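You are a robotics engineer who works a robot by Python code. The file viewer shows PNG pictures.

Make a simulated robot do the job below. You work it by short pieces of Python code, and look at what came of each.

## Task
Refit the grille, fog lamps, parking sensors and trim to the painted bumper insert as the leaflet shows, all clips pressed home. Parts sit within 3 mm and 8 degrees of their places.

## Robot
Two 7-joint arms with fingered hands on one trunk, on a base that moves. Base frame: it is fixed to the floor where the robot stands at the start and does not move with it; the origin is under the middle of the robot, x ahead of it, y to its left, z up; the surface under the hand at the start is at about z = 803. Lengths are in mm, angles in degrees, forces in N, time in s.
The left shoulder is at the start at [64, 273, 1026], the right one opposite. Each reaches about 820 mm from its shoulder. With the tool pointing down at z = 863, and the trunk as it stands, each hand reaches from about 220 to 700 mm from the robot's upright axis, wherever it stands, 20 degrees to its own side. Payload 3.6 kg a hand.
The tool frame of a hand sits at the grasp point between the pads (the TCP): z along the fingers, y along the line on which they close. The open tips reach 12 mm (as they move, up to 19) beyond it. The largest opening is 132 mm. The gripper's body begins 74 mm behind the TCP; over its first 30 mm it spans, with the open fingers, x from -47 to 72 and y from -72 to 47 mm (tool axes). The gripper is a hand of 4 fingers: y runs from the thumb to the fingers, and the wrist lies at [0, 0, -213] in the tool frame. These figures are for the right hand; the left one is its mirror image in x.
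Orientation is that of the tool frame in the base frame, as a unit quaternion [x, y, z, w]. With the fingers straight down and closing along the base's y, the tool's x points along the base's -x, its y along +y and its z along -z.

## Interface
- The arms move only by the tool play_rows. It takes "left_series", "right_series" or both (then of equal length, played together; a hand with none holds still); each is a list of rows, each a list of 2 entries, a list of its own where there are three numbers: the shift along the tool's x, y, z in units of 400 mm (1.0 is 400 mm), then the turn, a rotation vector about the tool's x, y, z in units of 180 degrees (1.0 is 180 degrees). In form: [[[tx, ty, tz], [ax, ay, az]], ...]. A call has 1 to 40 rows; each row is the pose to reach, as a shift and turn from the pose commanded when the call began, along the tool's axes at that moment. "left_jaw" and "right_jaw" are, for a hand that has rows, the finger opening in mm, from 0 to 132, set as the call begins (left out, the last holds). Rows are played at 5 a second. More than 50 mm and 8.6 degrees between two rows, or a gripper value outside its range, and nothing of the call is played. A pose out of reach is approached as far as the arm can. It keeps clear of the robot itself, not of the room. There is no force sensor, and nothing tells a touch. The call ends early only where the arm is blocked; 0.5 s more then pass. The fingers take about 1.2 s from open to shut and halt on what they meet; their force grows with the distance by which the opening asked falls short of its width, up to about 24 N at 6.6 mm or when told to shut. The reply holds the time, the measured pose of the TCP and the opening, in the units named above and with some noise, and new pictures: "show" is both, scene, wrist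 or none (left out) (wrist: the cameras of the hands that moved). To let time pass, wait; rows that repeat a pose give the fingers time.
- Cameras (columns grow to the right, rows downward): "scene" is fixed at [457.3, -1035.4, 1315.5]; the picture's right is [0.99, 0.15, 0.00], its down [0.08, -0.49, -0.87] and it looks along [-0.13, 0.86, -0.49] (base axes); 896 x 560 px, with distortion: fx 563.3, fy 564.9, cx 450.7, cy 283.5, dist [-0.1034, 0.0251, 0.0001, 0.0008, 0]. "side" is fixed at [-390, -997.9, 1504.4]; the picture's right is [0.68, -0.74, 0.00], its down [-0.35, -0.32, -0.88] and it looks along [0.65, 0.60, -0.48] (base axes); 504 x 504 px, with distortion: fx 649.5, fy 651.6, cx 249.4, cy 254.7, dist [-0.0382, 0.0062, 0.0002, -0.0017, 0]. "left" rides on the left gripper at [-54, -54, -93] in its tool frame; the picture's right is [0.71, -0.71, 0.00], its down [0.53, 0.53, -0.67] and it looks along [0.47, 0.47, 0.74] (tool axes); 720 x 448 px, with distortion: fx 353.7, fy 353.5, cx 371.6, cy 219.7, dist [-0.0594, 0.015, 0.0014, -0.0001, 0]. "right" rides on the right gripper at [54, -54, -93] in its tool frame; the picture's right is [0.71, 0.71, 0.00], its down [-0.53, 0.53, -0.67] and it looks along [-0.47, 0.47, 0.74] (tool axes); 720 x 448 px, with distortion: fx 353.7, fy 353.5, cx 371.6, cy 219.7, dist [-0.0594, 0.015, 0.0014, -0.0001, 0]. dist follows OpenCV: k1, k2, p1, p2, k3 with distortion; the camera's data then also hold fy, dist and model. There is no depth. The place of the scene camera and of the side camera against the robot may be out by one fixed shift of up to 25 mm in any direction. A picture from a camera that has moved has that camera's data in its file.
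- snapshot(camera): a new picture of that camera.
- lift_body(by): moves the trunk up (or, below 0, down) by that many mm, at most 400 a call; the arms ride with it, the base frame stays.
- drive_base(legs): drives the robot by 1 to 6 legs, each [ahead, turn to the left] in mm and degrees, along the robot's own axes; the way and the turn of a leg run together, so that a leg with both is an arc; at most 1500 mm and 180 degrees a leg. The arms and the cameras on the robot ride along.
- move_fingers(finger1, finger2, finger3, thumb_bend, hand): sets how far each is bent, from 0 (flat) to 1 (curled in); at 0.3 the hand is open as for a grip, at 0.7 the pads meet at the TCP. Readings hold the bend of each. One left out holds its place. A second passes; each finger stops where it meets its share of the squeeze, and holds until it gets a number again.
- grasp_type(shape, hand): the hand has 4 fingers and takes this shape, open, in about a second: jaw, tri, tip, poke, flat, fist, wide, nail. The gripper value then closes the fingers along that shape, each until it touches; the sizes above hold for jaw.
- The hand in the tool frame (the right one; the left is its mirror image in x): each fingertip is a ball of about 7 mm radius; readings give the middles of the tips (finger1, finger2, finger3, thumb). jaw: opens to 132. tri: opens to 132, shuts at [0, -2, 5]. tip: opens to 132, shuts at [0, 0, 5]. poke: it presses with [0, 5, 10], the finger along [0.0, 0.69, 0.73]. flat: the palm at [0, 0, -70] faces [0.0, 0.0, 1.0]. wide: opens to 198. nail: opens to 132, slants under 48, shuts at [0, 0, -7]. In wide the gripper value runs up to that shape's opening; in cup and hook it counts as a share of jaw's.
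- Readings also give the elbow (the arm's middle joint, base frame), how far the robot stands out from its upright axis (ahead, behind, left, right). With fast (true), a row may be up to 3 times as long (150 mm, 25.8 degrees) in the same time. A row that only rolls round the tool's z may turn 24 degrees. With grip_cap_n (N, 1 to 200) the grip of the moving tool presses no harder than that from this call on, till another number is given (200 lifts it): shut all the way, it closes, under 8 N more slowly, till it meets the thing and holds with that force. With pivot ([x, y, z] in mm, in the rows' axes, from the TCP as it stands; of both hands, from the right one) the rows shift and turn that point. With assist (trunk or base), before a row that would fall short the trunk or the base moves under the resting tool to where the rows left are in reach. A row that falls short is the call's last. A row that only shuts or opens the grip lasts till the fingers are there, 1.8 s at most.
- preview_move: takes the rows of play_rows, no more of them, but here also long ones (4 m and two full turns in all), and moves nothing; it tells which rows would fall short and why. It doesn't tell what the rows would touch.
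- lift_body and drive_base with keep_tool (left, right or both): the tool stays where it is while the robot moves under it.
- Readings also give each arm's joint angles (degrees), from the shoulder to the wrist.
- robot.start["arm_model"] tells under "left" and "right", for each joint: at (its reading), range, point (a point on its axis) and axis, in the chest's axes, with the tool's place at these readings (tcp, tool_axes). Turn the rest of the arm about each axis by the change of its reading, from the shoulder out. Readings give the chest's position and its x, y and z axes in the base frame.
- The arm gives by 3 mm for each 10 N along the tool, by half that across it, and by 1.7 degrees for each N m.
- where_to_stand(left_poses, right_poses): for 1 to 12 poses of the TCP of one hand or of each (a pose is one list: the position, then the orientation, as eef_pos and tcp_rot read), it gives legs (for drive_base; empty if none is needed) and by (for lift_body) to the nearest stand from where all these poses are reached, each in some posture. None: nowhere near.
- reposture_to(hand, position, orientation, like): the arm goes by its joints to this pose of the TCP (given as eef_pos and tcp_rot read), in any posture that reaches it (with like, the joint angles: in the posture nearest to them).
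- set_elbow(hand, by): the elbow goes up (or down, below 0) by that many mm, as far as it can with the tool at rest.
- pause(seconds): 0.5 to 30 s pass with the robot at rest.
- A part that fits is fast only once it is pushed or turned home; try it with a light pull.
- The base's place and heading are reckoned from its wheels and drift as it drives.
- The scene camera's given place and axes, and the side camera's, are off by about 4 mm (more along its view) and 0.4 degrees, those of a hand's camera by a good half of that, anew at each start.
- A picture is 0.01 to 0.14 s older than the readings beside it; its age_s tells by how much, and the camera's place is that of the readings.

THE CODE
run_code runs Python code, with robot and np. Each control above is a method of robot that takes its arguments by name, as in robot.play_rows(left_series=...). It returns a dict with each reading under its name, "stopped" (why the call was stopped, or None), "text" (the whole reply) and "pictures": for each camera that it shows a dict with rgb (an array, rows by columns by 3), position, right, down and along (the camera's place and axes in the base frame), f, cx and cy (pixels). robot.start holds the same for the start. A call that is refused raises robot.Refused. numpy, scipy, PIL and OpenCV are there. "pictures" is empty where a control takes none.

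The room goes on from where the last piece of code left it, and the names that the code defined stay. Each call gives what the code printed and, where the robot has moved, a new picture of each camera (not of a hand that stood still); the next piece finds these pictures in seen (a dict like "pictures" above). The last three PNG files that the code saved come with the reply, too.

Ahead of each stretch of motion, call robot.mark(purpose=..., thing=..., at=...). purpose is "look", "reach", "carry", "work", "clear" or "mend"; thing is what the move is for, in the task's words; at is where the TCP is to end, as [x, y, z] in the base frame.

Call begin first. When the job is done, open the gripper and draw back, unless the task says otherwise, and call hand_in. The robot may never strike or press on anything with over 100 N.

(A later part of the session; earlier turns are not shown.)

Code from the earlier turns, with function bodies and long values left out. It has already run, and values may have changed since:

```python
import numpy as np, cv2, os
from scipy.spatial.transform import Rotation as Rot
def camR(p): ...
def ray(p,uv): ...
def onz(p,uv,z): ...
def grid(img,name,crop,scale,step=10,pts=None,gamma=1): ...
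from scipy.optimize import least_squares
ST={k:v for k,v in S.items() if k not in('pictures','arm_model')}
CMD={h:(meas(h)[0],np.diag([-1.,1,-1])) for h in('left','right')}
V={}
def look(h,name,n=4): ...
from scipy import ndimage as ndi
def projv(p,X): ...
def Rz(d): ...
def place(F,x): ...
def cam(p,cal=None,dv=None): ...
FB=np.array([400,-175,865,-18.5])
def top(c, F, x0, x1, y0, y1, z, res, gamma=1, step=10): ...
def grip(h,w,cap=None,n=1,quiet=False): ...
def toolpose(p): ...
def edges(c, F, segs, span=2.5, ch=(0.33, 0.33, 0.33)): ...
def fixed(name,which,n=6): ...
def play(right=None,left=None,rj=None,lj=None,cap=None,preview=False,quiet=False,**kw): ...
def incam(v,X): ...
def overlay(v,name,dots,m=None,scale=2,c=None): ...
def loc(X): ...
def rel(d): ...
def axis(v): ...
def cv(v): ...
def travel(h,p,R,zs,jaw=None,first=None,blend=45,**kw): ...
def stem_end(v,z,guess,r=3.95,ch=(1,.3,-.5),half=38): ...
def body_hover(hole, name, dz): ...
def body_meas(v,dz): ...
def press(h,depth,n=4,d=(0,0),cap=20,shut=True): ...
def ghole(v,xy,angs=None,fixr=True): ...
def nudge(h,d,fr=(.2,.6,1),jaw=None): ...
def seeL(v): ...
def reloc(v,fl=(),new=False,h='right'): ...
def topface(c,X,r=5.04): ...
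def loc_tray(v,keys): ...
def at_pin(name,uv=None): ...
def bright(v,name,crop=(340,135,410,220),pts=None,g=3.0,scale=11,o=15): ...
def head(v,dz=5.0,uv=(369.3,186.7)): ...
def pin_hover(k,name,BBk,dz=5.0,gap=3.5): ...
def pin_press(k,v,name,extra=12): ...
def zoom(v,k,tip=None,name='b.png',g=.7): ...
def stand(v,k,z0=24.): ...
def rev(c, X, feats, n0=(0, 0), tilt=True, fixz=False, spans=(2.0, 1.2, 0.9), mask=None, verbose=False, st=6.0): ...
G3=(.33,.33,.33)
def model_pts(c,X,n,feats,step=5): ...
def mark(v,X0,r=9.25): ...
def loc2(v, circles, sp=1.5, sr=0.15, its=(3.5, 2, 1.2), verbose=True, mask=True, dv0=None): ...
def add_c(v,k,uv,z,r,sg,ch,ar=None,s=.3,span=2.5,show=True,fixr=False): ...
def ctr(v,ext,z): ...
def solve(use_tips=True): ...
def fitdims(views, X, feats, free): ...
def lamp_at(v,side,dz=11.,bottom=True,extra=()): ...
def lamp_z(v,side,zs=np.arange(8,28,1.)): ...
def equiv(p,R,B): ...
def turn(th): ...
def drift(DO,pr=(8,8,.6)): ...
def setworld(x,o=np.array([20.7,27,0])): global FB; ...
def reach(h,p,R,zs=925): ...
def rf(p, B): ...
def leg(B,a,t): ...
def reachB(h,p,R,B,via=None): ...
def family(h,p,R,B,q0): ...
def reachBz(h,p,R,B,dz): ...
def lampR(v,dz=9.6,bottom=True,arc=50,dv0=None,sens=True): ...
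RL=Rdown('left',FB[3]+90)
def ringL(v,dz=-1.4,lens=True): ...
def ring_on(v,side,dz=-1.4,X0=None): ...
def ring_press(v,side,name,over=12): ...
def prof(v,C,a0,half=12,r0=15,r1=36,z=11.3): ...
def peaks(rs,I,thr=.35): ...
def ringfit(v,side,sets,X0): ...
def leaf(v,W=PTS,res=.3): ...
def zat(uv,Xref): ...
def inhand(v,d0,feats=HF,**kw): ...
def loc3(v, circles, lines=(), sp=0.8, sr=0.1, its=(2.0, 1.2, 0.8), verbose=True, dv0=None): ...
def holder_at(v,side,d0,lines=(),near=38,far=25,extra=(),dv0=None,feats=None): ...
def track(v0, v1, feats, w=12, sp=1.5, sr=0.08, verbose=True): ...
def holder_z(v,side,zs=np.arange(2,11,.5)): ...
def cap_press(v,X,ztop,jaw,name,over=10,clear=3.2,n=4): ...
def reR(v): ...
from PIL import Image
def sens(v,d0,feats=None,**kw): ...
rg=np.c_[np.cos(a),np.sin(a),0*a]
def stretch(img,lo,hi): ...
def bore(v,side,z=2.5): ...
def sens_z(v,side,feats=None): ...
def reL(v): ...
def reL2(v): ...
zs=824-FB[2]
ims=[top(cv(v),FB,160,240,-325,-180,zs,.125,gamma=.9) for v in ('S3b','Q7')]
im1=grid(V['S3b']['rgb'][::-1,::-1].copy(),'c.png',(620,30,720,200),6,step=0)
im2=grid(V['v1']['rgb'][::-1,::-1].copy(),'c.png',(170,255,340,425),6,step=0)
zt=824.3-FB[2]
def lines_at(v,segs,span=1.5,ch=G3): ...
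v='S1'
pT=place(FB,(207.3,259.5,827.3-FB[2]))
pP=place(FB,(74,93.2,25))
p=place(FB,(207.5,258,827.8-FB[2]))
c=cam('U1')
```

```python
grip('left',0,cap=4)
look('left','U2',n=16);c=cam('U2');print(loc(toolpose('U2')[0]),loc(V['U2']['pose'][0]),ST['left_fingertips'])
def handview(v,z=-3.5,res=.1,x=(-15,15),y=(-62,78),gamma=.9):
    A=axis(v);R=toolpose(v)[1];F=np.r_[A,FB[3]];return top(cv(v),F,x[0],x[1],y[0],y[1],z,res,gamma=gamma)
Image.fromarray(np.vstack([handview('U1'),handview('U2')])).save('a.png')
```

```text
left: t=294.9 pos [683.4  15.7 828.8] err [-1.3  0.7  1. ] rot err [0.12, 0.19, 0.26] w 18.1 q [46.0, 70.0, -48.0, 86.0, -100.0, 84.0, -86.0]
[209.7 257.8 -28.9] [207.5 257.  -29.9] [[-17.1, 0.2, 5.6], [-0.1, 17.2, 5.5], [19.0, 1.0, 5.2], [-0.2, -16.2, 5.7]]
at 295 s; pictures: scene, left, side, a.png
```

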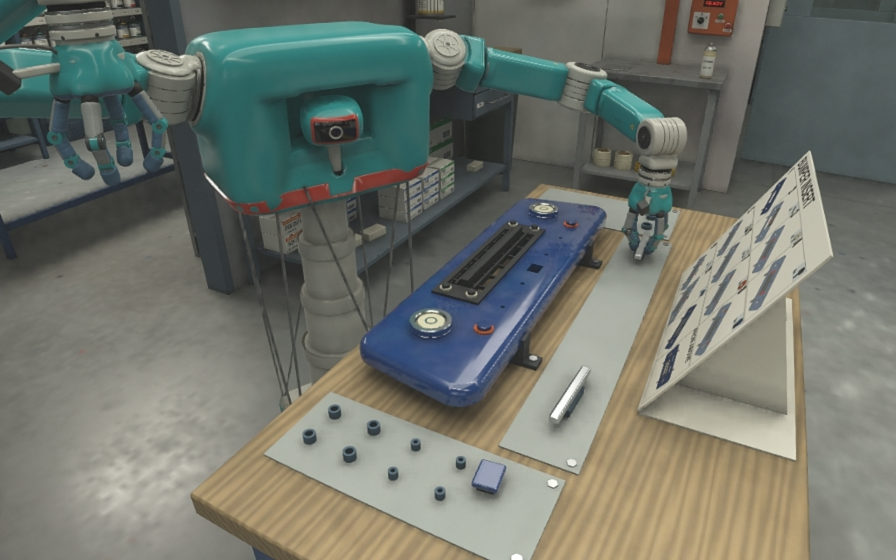

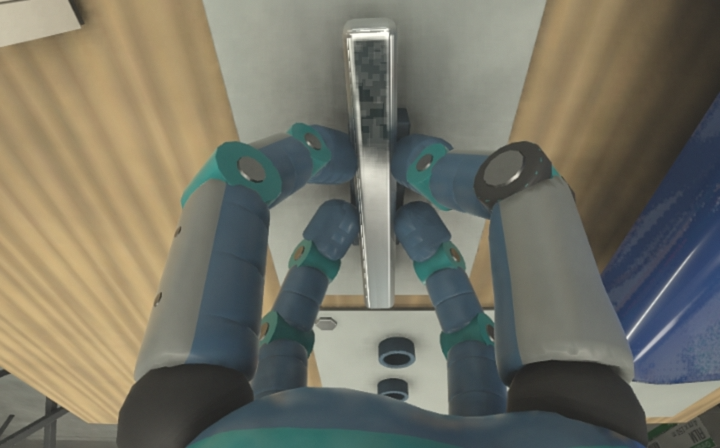

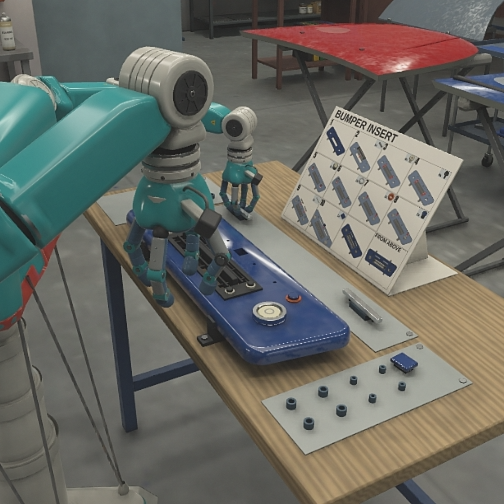

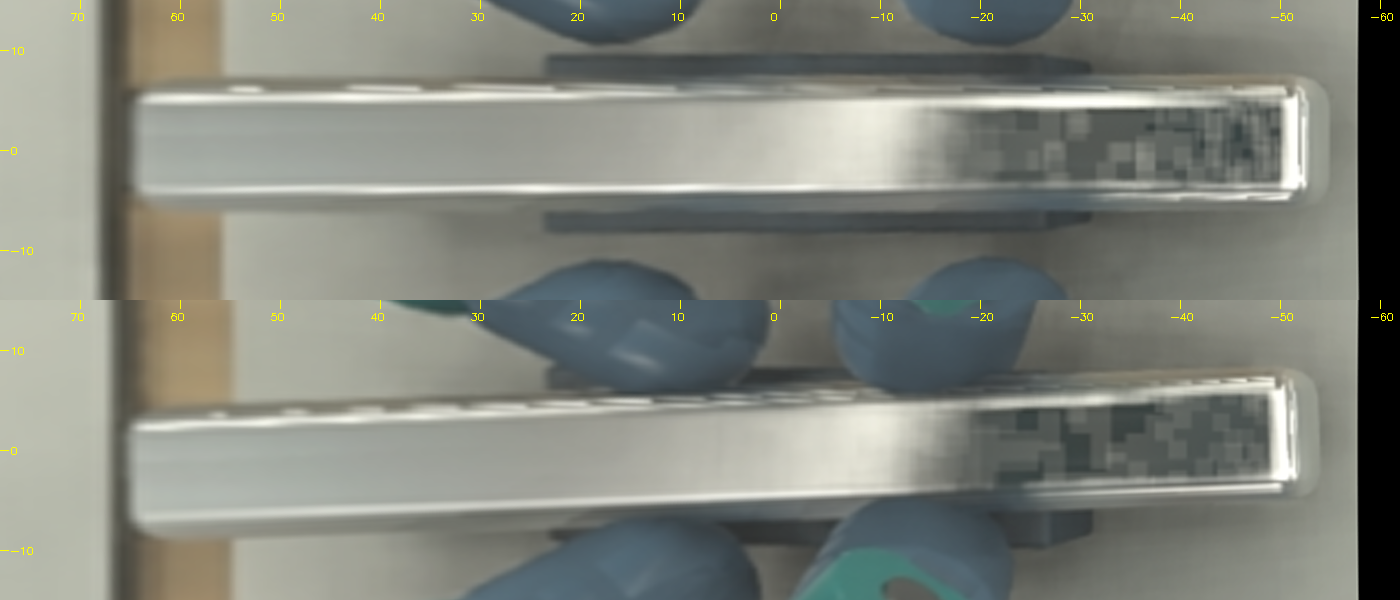

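```python
robot.mark(purpose='carry',thing='left trim strip',at=place(FB,(74,91,24)).tolist())
c0=CMD['left'];play(left=[(c0[0]+[0,0,dz],c0[1]) for dz in(2,6,13)])
look('left','U3',n=16);c=cam('U3');print(loc(toolpose('U3')[0]),loc(V['U3']['pose'][0]),ST['left_fingertips'])
Image.fromarray(np.vstack([handview('U1'),handview('U2'),handview('U3')])).save('a.png')
grid(fixed('scU3','scene',n=16)['rgb'],'b.png',(615,215,675,275),14,gamma=.8)
grid(fixed('sdU3','side',n=16)['rgb'],'c.png',(210,175,270,235),14,gamma=.8)
```

```text
left: t=295.9 pos [682.3  15.6 840.8] err [-2.4  0.6  0. ] rot err [-0.04, 0.16, 0.26] w 18.3 q [46.0, 71.0, -47.0, 87.0, -99.0, 85.0, -86.0]
[206.6 259.8 -16.8] [206.5 256.6 -17.9] [[-17.1, 0.2, 5.6], [-0.2, 16.3, 4.9], [17.2, -0.7, 4.4], [-0.2, -16.2, 5.7]]
at 296 s; pictures: scene, left, side, a.png, b.png, c.png
```

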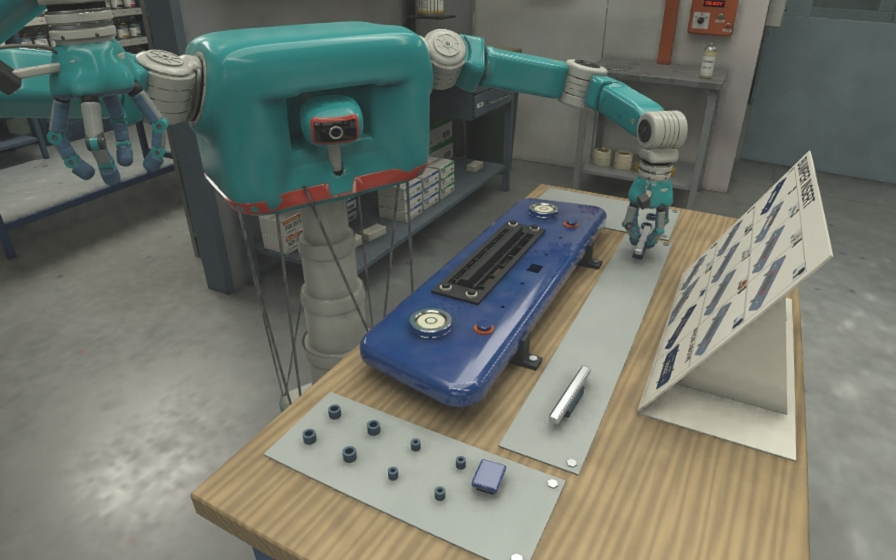

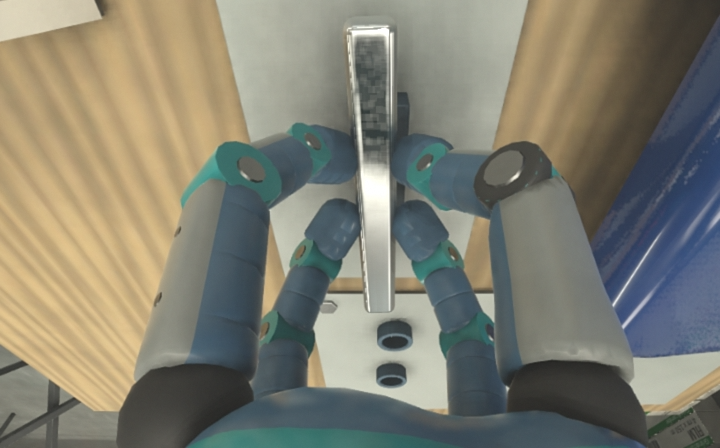

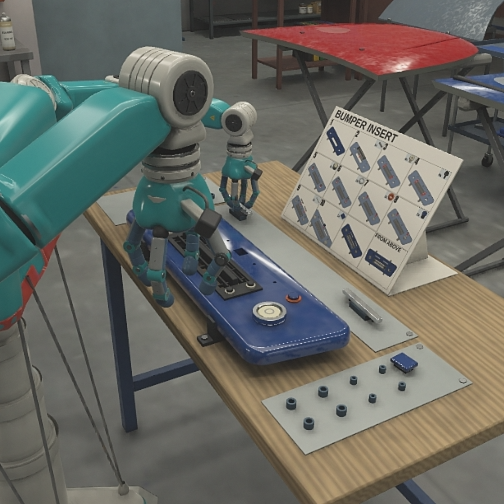

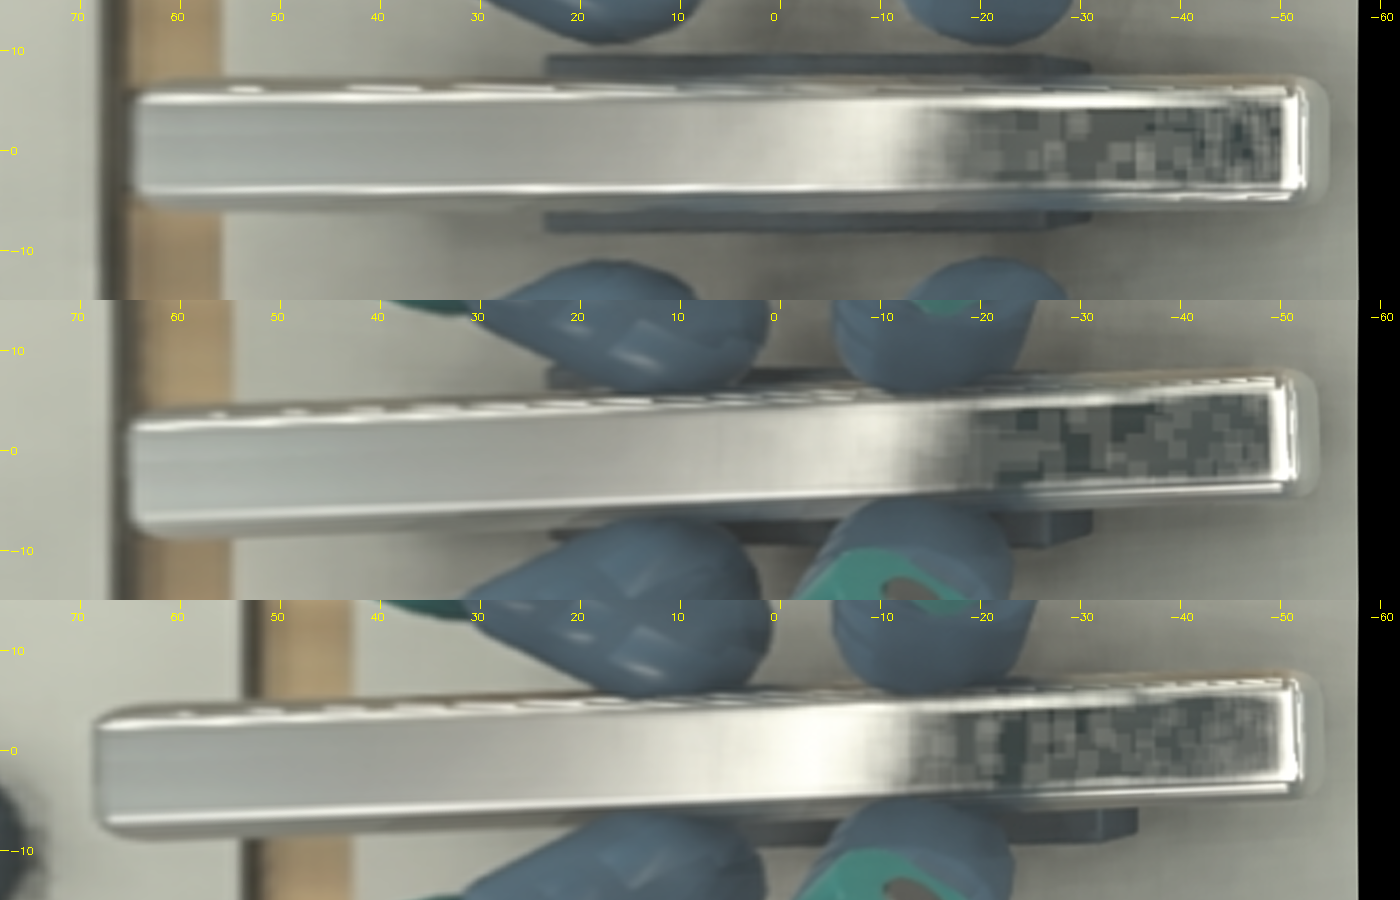

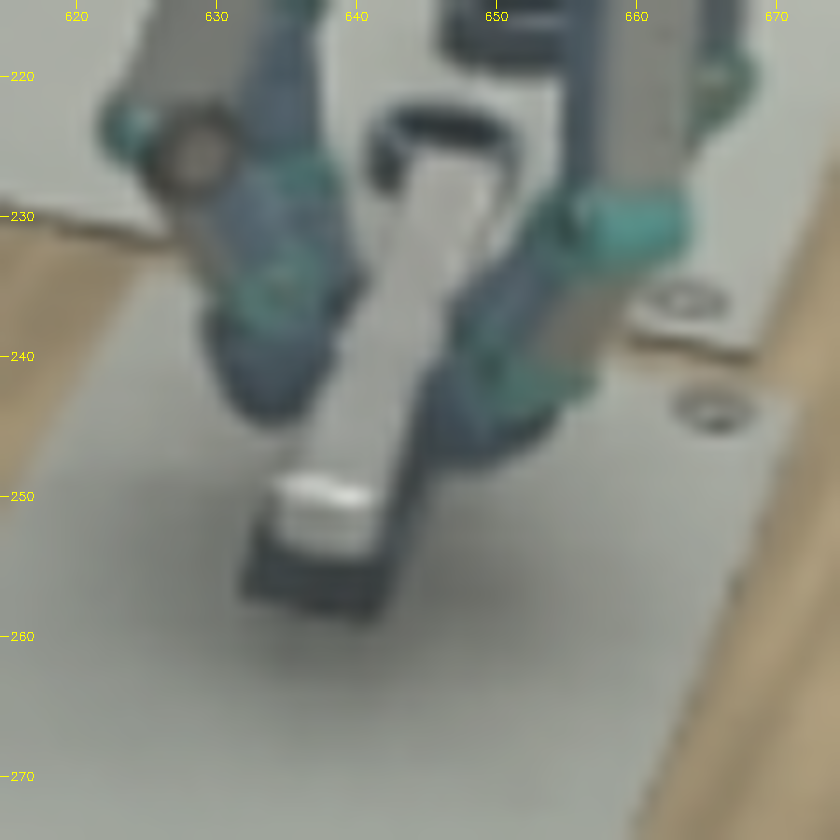

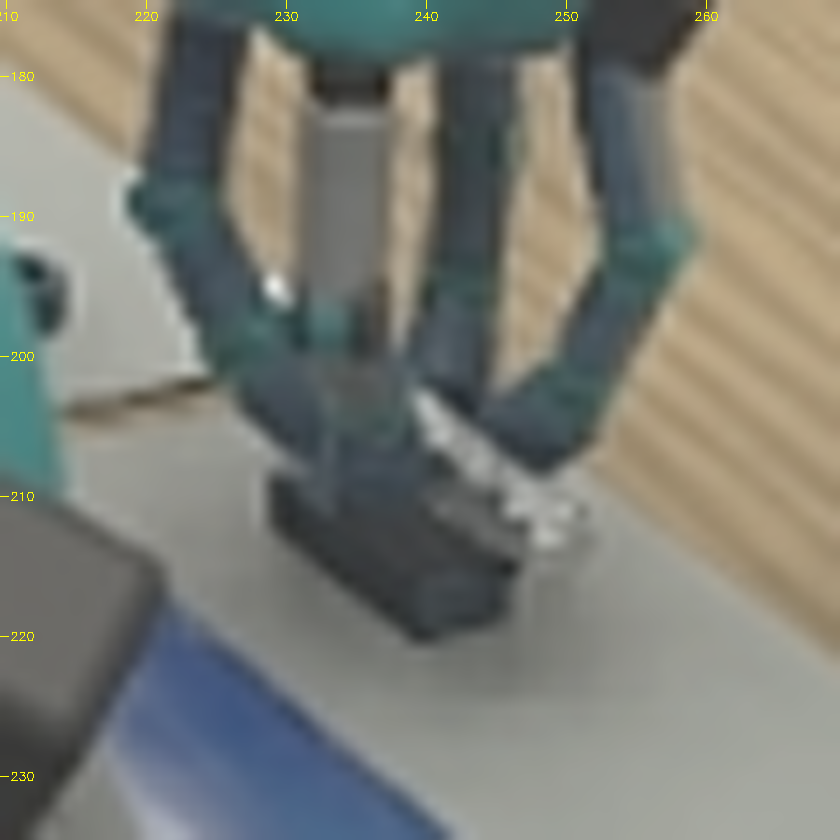

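```python
look('left','U3b',n=40)
def crop(v,box,s,lo=None,hi=None):
    im=V[v]['rgb'];im=im if lo is None else stretch(im,lo,hi);return grid(im,'t.png',box,s)
Image.fromarray(np.hstack([crop(v,(338,5,406,150),7) for v in ('U1','U2','U3b')])).save('a.png')
Image.fromarray(np.vstack([np.hstack([crop(v,(338,5,406,50),7,100,190) for v in ('U1','U2','U3b')]),np.hstack([crop(v,(340,240,408,320),7,90,200) for v in ('U1','U2','U3b')])])).save('b.png')
import os;os.remove('t.png')
```

```text
at 296 s; pictures: a.png, b.png
```

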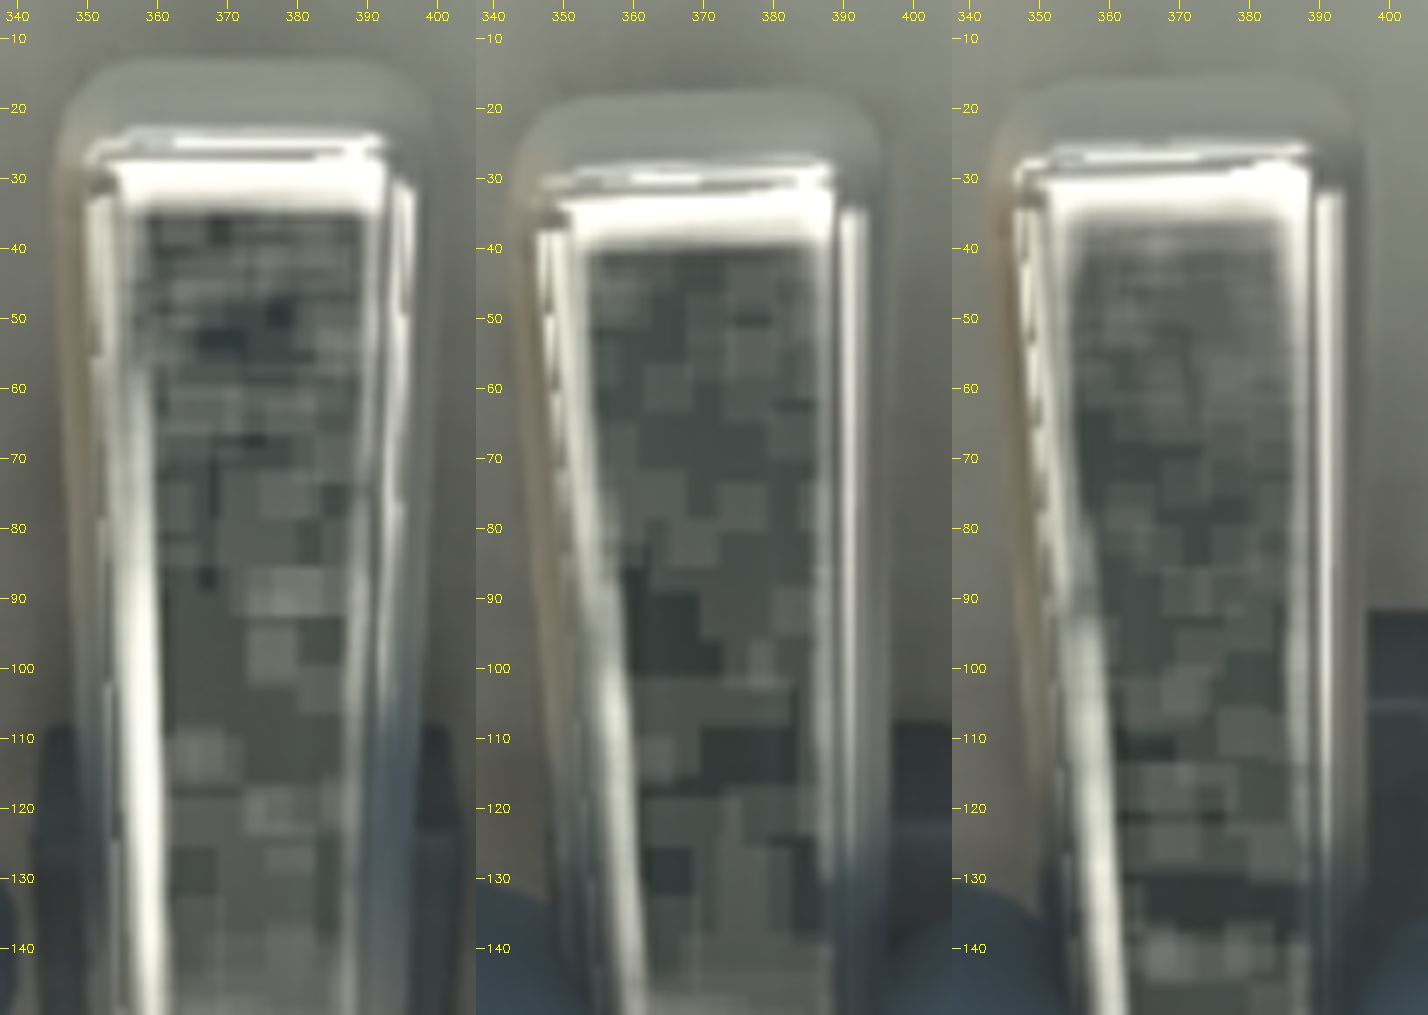

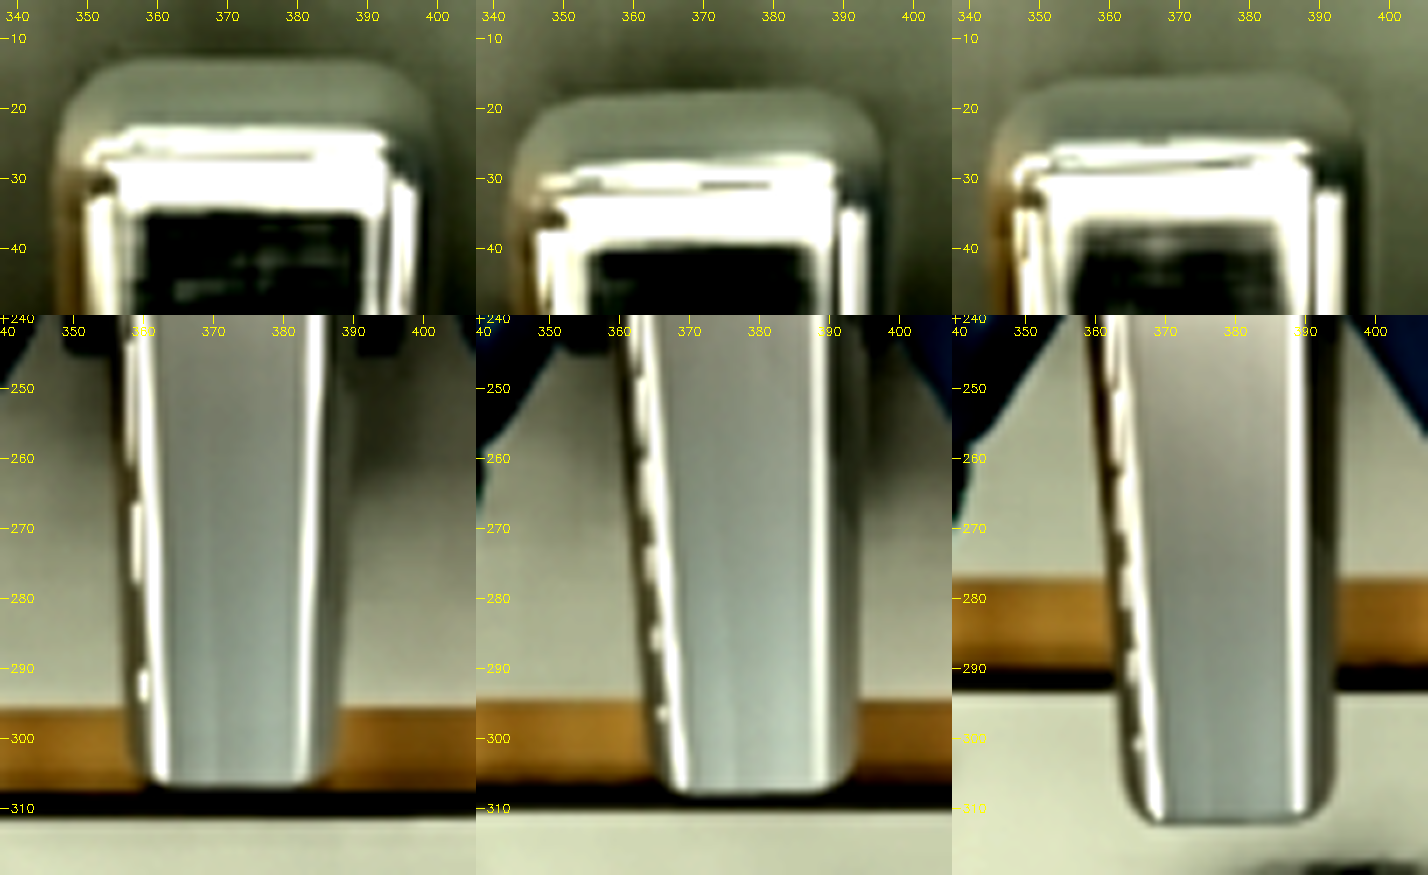

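```python
from scipy.spatial import ConvexHull
def bpose(x):  # x: position of the top's centre (bumper frame), rotation vector in degrees (bumper frame)
    return place(FB,x[:3]),Rz(FB[3])@Rot.from_rotvec(np.radians(x[3:6])).as_matrix()
def bcorners(d):
    W,L,H,r=d;return np.array([[sx*(W/2-r),sy*(L/2-r),z] for sx in(-1,1) for sy in(-1,1) for z in(-r,-H+r)])
BE=[(i,j) for i in range(8) for j in range(i+1,8) if bin(i^j).count('1')==1]
def bdist(c,D,x,d):
    P,R=bpose(x);C=bcorners(d)@R.T+P-c['position'];best=np.full(len(D),1e9)
    Cp=C[None]-(D@C.T)[:,:,None]*D[:,None,:]
    for i,j in BE:
        a=Cp[:,i];e=Cp[:,j]-a;t=np.clip(-(a*e).sum(1)/((e*e).sum(1)+1e-12),0,1);best=np.minimum(best,np.linalg.norm(a+t[:,None]*e,axis=1))
    return best-d[3]
_s=np.random.default_rng(0).normal(size=(1500,3));_s/=np.linalg.norm(_s,axis=1)[:,None]
def bhull(c,x,d,step=1.5):
    P,R=bpose(x);C=bcorners(d)@R.T+P;X=(C[:,None]+d[3]*_s[None]).reshape(-1,3);Xc=(X-c['position'])@camR(c);h=ConvexHull(Xc[:,:2]/Xc[:,2:]).vertices
    Xh=X[np.r_[h,h[0]]];Xd=np.concatenate([np.linspace(a,b,max(2,int(np.linalg.norm(a-b)*3)),endpoint=False) for a,b in zip(Xh[:-1],Xh[1:])]);U=projv(c,Xd)
    s=np.r_[0,np.cumsum(np.linalg.norm(np.diff(U,axis=0),axis=1))];k=np.arange(0,s[-1],step);I=lambda A:np.c_[[np.interp(k,s,A[:,i]) for i in range(A.shape[1])]].T
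    U=I(U);T=np.roll(U,-1,0)-np.roll(U,1,0);T/=np.linalg.norm(T,axis=1)[:,None];N=np.c_[T[:,1],-T[:,0]];N*=np.sign(((U-U.mean(0))*N).sum())
    return U,N,(I(Xd)-P)@R
def imsamp(I,u): return np.stack([ndi.map_coordinates(I[...,k],[u[...,1],u[...,0]],order=3,mode='nearest',prefilter=False) for k in range(3)],-1)
def bedges(v,x,d,sel,span=2.,thr=1.2,sm=2.):
    c=cv(v);U,N,Q=bhull(c,x,d);I=c['rgb'].astype(float);rs=np.arange(-span-1,span+1.01,.125)
    G=np.gradient(imsamp(I,U[:,None]+N[:,None]*rs[None,:,None]),rs,axis=1);G=np.linalg.norm(ndi.gaussian_filter1d(G,sm,axis=0,mode='wrap'),axis=2)/3**.5
    pk=(G[:,1:-1]>G[:,:-2])&(G[:,1:-1]>=G[:,2:])&(abs(rs[1:-1])<=span)[None];sc=np.where(pk,G[:,1:-1]*np.exp(-.5*(rs[1:-1]/span)**2),0);j=sc.argmax(1)+1;i=np.arange(len(U))
    a,b,c_=G[i,j-1],G[i,j],G[i,j+1];off=rs[j]+.125*.5*(a-c_)/(a-2*b+c_-1e-9)
    ok=(sc.max(1)>thr)&sel(Q,U)&(U[:,0]>2)&(U[:,0]<717)&(U[:,1]>2)&(U[:,1]<445)
    return (U+N*off[:,None])[ok],Q[ok]
def bfit(v,x0,d,sel,prior=(3,3,1.5,2,2,3),spans=(3,2,1.3),verbose=True,**kw):
    x=np.array(x0,float);c=cv(v)
    for sp in spans:
        U,Q=bedges(v,x,d,sel,sp,**kw);D=ray(c,U)
        s=least_squares(lambda x:np.r_[bdist(c,D,x,d)/.1,(x-x0)/np.array(prior)*1.0],x,loss='cauchy',f_scale=1.);x=s.x
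    bfit.U=U;bfit.Q=Q;bfit.r=s.fun[:len(U)]*.1;bfit.cov=np.linalg.inv(s.jac.T@s.jac)
    if verbose: print(v,np.round(x,2).tolist(),'n',len(U),'mad',round(float(np.median(abs(bfit.r))),3),'sd',np.round(np.sqrt(np.diag(bfit.cov))*2,2).tolist())
    return x
DT=np.array([14,120.4,10,3.1]);xT=np.array([207.7,265,824.4-FB[2],0,0,0])
selU=lambda Q,U:(Q[:,1]<-35)|(Q[:,1]>28)
x1=bfit('U1',xT,DT,selU,prior=(3,3,1,.05,.05,2))
im1=grid(stretch(V['U1']['rgb'],60,200),'a.png',(338,5,406,110),9,pts=bfit.U);im2=grid(stretch(V['U1']['rgb'],60,200),'a.png',(338,215,406,320),9,pts=bfit.U)
Image.fromarray(np.hstack([im1,im2])).save('a.png')
for nm,m in (('near end',(bfit.Q[:,1]<-57)&(abs(bfit.Q[:,0])<4)),('far end',(bfit.Q[:,1]>56)&(abs(bfit.Q[:,0])<4)),('near+x',(bfit.Q[:,1]<0)&(bfit.Q[:,1]>-56)&(bfit.Q[:,0]>0)),('near-x',(bfit.Q[:,1]<0)&(bfit.Q[:,1]>-56)&(bfit.Q[:,0]<0)),('far+x',(bfit.Q[:,1]>0)&(bfit.Q[:,1]<55)&(bfit.Q[:,0]>0)),('far-x',(bfit.Q[:,1]>0)&(bfit.Q[:,1]<55)&(bfit.Q[:,0]<0))):
    print(nm,m.sum(),np.round(np.median(bfit.r[m]),2) if m.sum() else None)
```

```text
U1 [207.62, 265.01, -34.03, -0.18, 0.0, 0.12] n 235 mad 0.023 sd [0.02, 0.06, 0.17, 0.14, 0.1, 0.02]
near end 22 0.03
far end 12 0.02
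near+x 52 0.01
near-x 51 0.01
far+x 26 0.0
far-x 26 0.02
at 296 s; pictures: a.png
```

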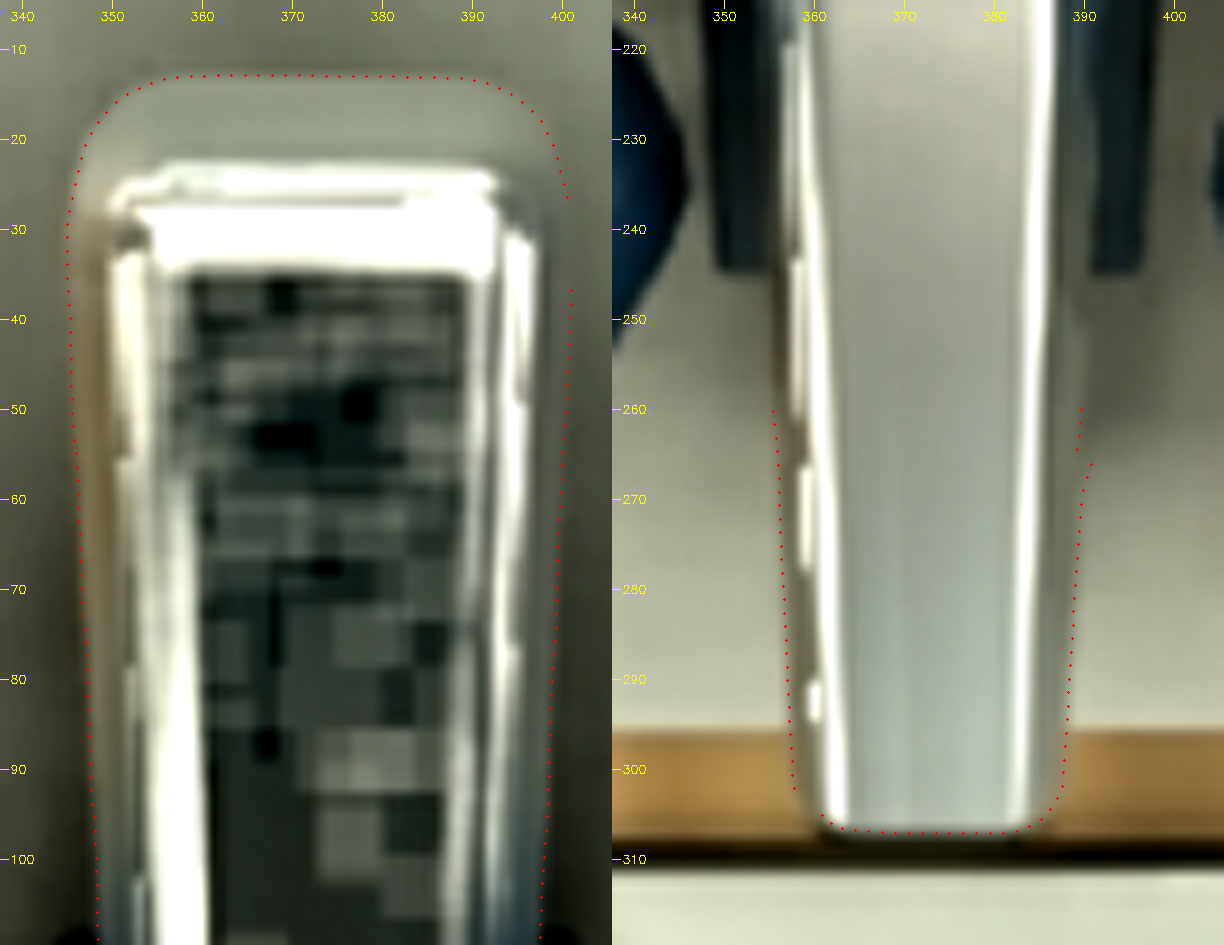

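```python
def pegs(x,pl=16.2):
    R=Rot.from_rotvec(np.radians(x[3:6])).as_matrix();return np.array([x[:3]+R@[0,s*40.15,-pl] for s in(-1,1)])
xf=bfit('U1',x1,DT,selU,prior=(3,3,2,3,4,3));print(np.round(xf[:3]-loc(axis('U1')),2))
XT={}
for v in ('U2','U3','U3b'):
    a=loc(axis(v));x0=np.r_[a+[0,7.3,-3],1 if v!='U2' else 0,0,1.8];x=bfit(v,x0,DT,selU,prior=(3,3,2,3,4,3),spans=(4,3,2,1.3));XT[v]=x-np.r_[a,0,0,0];print('  in hand',np.round(XT[v],2).tolist(),'pegs',np.round(pegs(x)-a,2).tolist())
im1=grid(stretch(V[v]['rgb'],60,200),'a.png',(338,5,406,110),9,pts=bfit.U);im2=grid(stretch(V[v]['rgb'],60,200),'a.png',(338,215,406,320),9,pts=bfit.U)
Image.fromarray(np.hstack([im1,im2])).save('a.png')
```

```text
U1 [207.65, 265.01, -34.01, -0.21, 0.4, 0.12] n 236 mad 0.02 sd [0.07, 0.06, 0.17, 0.14, 1.13, 0.02]
[ 0.7  6.7 -3.4]
U2 [209.34, 265.53, -32.03, 0.51, 0.58, 2.05] n 239 mad 0.033 sd [0.07, 0.06, 0.2, 0.16, 1.17, 0.03]
  in hand [-0.31, 7.78, -3.13, 0.51, 0.58, 2.05] pegs [[0.95, -32.2, -19.69], [-1.91, 48.04, -18.97]]
U3 [206.26, 267.29, -20.4, 2.32, 0.09, 1.95] n 237 mad 0.043 sd [0.07, 0.08, 0.32, 0.28, 1.03, 0.04]
  in hand [-0.32, 7.45, -3.62, 2.32, 0.09, 1.95] pegs [[1.01, -31.99, -21.43], [-1.73, 48.2, -18.18]]
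U3b [206.26, 267.29, -20.41, 2.33, 0.05, 1.95] n 237 mad 0.044 sd [0.07, 0.08, 0.32, 0.28, 1.03, 0.04]
  in hand [-0.33, 7.45, -3.63, 2.33, 0.05, 1.95] pegs [[1.01, -31.98, -21.45], [-1.72, 48.21, -18.19]]
at 296 s; pictures: a.png
```

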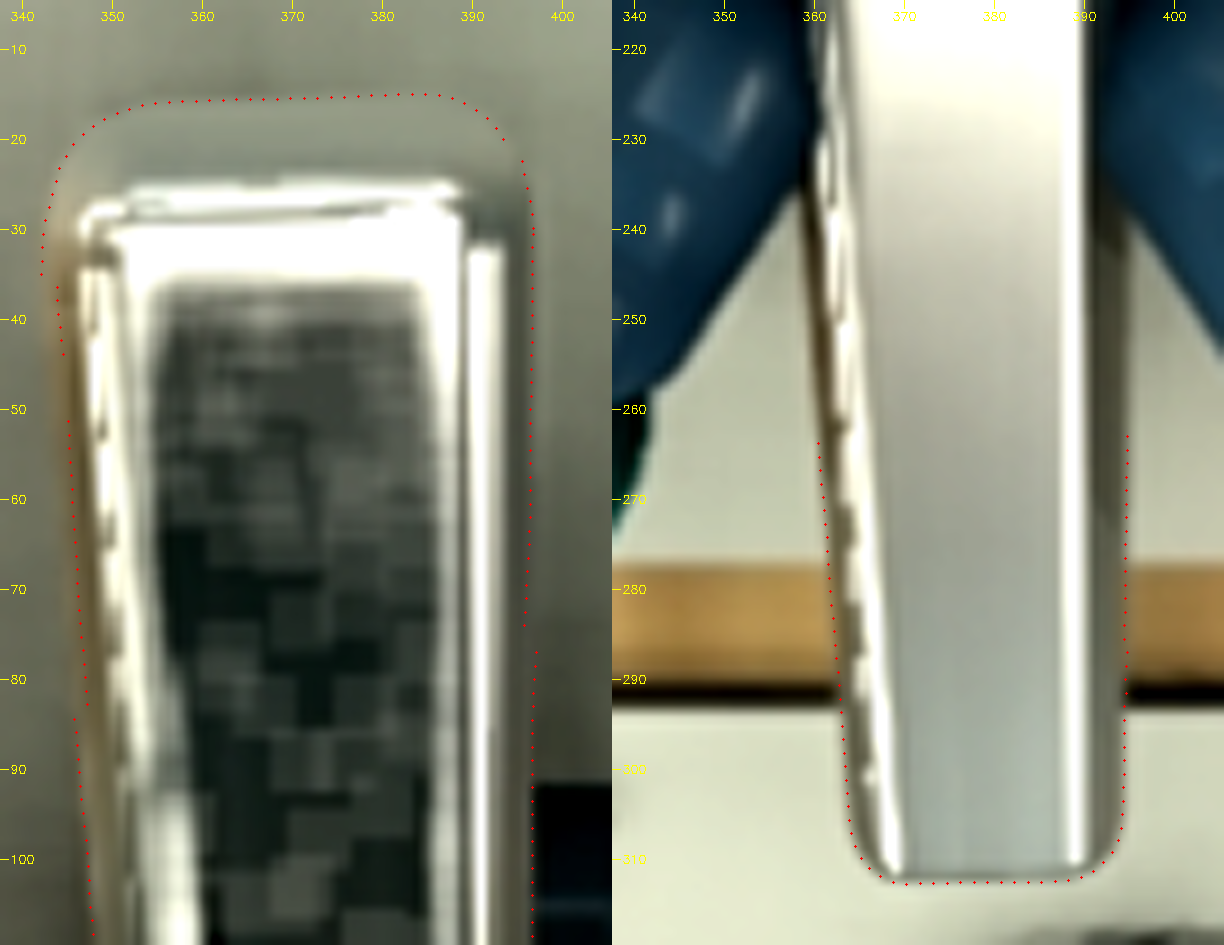

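```python
def turned(R,rv): return Rz(FB[3])@Rot.from_rotvec(np.radians(rv)).as_matrix()@Rz(FB[3]).T@R
rv=np.array([-1.6,0,-1.95]);RT=turned(RL,rv)
pg=pegs(XT['U3b'])@Rot.from_rotvec(np.radians(rv)).as_matrix().T;print(pg,pg.mean(0))
aL=np.r_[np.array([74.05,98.15])-pg.mean(0)[:2],0]
p=place(FB,aL+[15,0,34])
robot.mark(purpose='carry',thing='left trim strip',at=place(FB,aL+[0,0,16]).tolist())
travel('left',p-rel((0,1.8,0)),RT,899,blend=25,v=34)
look('left','U4',n=24);c=cam('U4');print(loc(toolpose('U4')[0]),loc(V['U4']['pose'][0]),ST['left_fingertips'])
gl=np.array([(39.8,y,z) for y in np.arange(20,152,4.) for z in(0,4.8)])
overlay('U4','b.png',place(FB,np.r_[(74.05,58,0)+3.15*rg[::4],(74.05,138.3,0)+3.15*rg[::4],(74,205.3,2.3)+14.1*rg[::2],(22.1,138.2,13.7)+6*rg[::3],gl]))
```

```text
[[ -0.1 -32.6 -20.6]
 [ -0.1  47.7 -19.5]] [ -0.1   7.6 -20. ]
left: t=298.2 pos [ 515.4 -104.7  891.8] err [-1.3  0.1 -0.9] rot err [0.2, -0.24, 0.47] w 17.6 q [58.0, 58.0, -51.0, 109.0, -101.0, 96.0, -52.0]
[87.2 89.8 34.8] [87.9 88.4 33.1] [[-17.1, 0.2, 5.6], [-0.5, 16.2, 5.7], [17.2, -0.7, 4.4], [-0.2, -16.2, 5.7]]
at 298 s; pictures: scene, left, side, b.png
```

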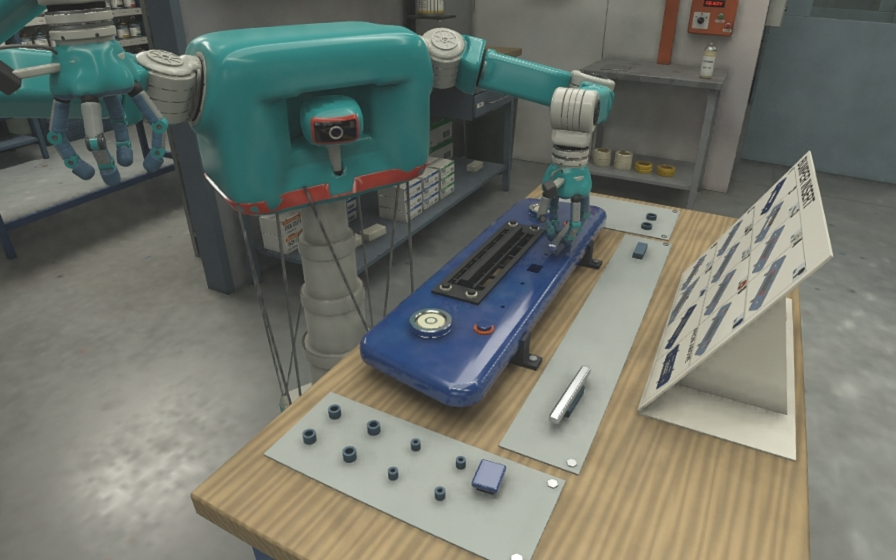

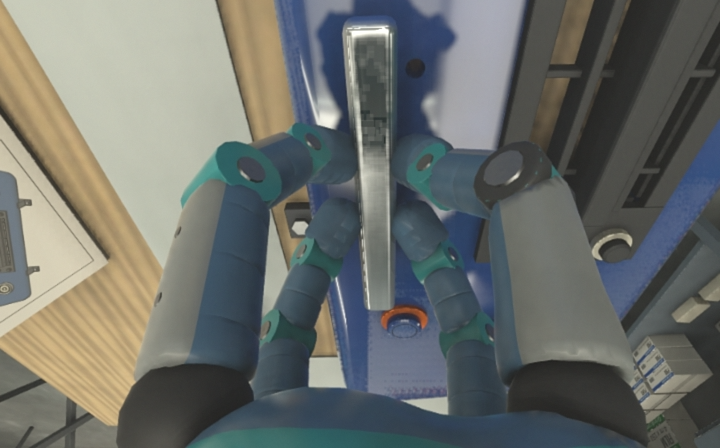

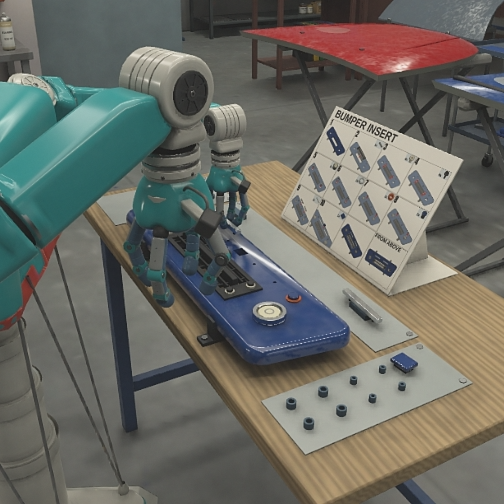

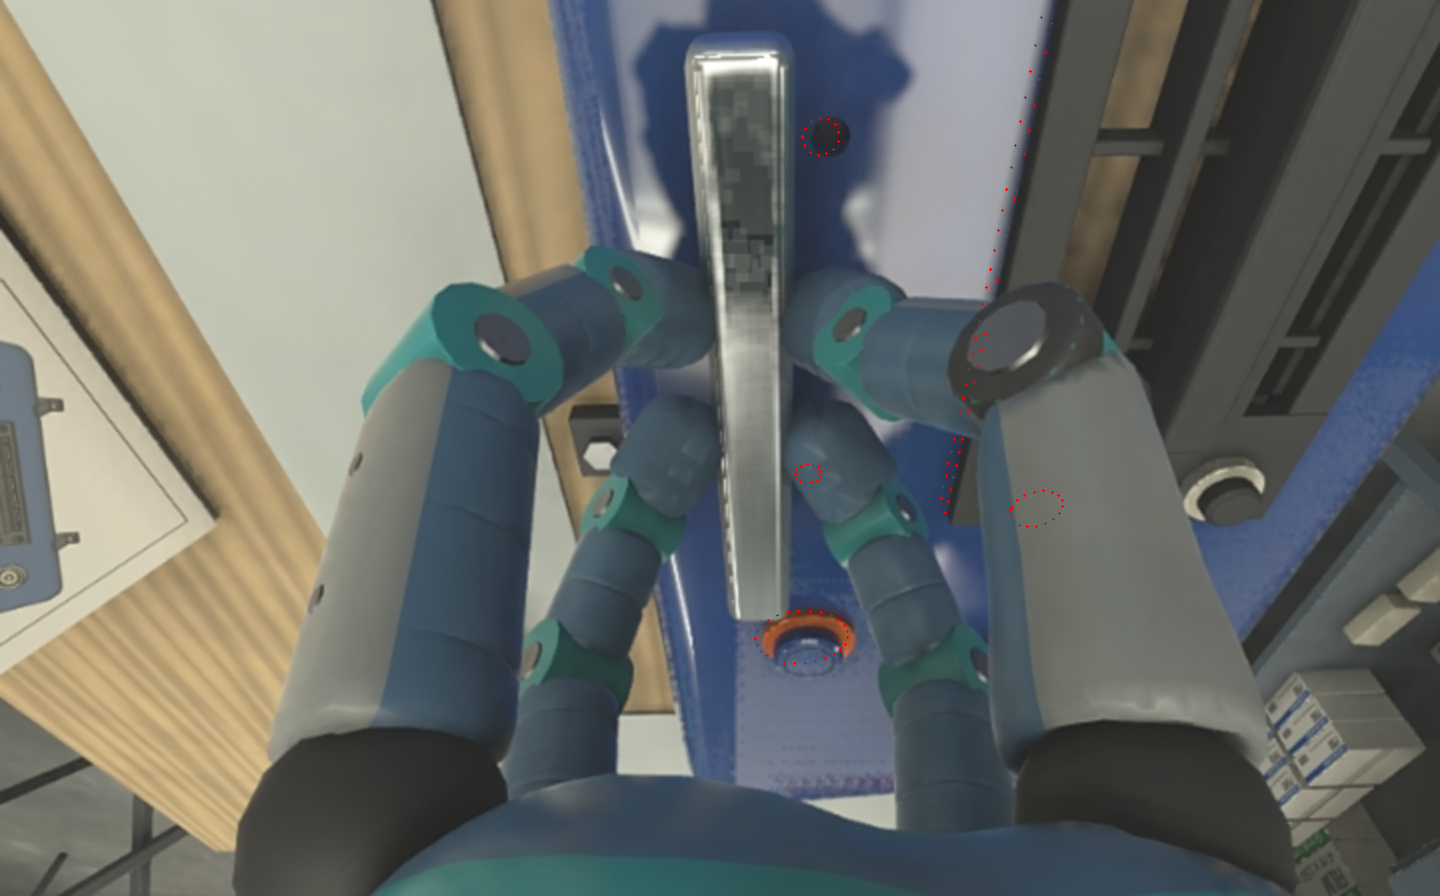

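```python
HO=[((74.05,58,0),3.15,1,(0,0,1),None),((74.05,205.6,.3),14.0,-1,(1,0,-1),(-20,85)),((74.05,205.6,.3),14.0,-1,(1,0,-1),(-85,-55))]
GF=[((39.9,42,0),(39.9,80,0),(1,0,0),1,(0,0,1))]
loc3('U4',HO,GF,its=(3,2,1.2),sp=1.5,sr=.15);c=cv('U4');print(loc(axis('U4')));U=loc3.U
a=loc(axis('U4'));Rv=Rot.from_rotvec(np.radians(rv))
x0=np.r_[a+Rv.apply(XT['U3b'][:3]),XT['U3b'][3:]+rv]
x=bfit('U4',x0,DT,selU,prior=(3,3,1,2,2,3),spans=(3,2,1.3));print('in hand',np.round(x-np.r_[a,0,0,0],2).tolist(),np.round(x0-np.r_[a,0,0,0],2).tolist(),'pegs',np.round(pegs(x),2).tolist())
im1=grid(V['U4']['rgb'],'a.png',(338,5,436,110),8,pts=np.r_[bfit.U,U],gamma=.7);im2=grid(V['U4']['rgb'],'a.png',(345,240,443,345),8,pts=np.r_[bfit.U,U],gamma=.7)
Image.fromarray(np.hstack([im1,im2])).save('a.png')
Image.fromarray(top(c,FB,-45,95,25,165,4.8,.125,gamma=.6)).save('b.png')
```

```text
U4 dv [1.47, 0.75, -1.47] [0.18, -0.08, 0.14] [(60, 0.16, 0.03), (33, 0.01, 0.13), (10, -0.11, 0.05), (4, 0.27, 0.31)]
[88.8 90.3 33.1]
U4 [88.77, 97.49, 29.41, -0.77, 0.86, 0.16] n 243 mad 0.021 sd [0.07, 0.05, 0.17, 0.14, 1.01, 0.02]
in hand [-0.04, 7.23, -3.67, -0.77, 0.86, 0.16] [-0.07, 7.36, -3.84, 0.73, 0.05, 0.0] pegs [[88.65, 57.13, 13.76], [88.41, 137.42, 12.68]]
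at 298 s; pictures: a.png, b.png
```

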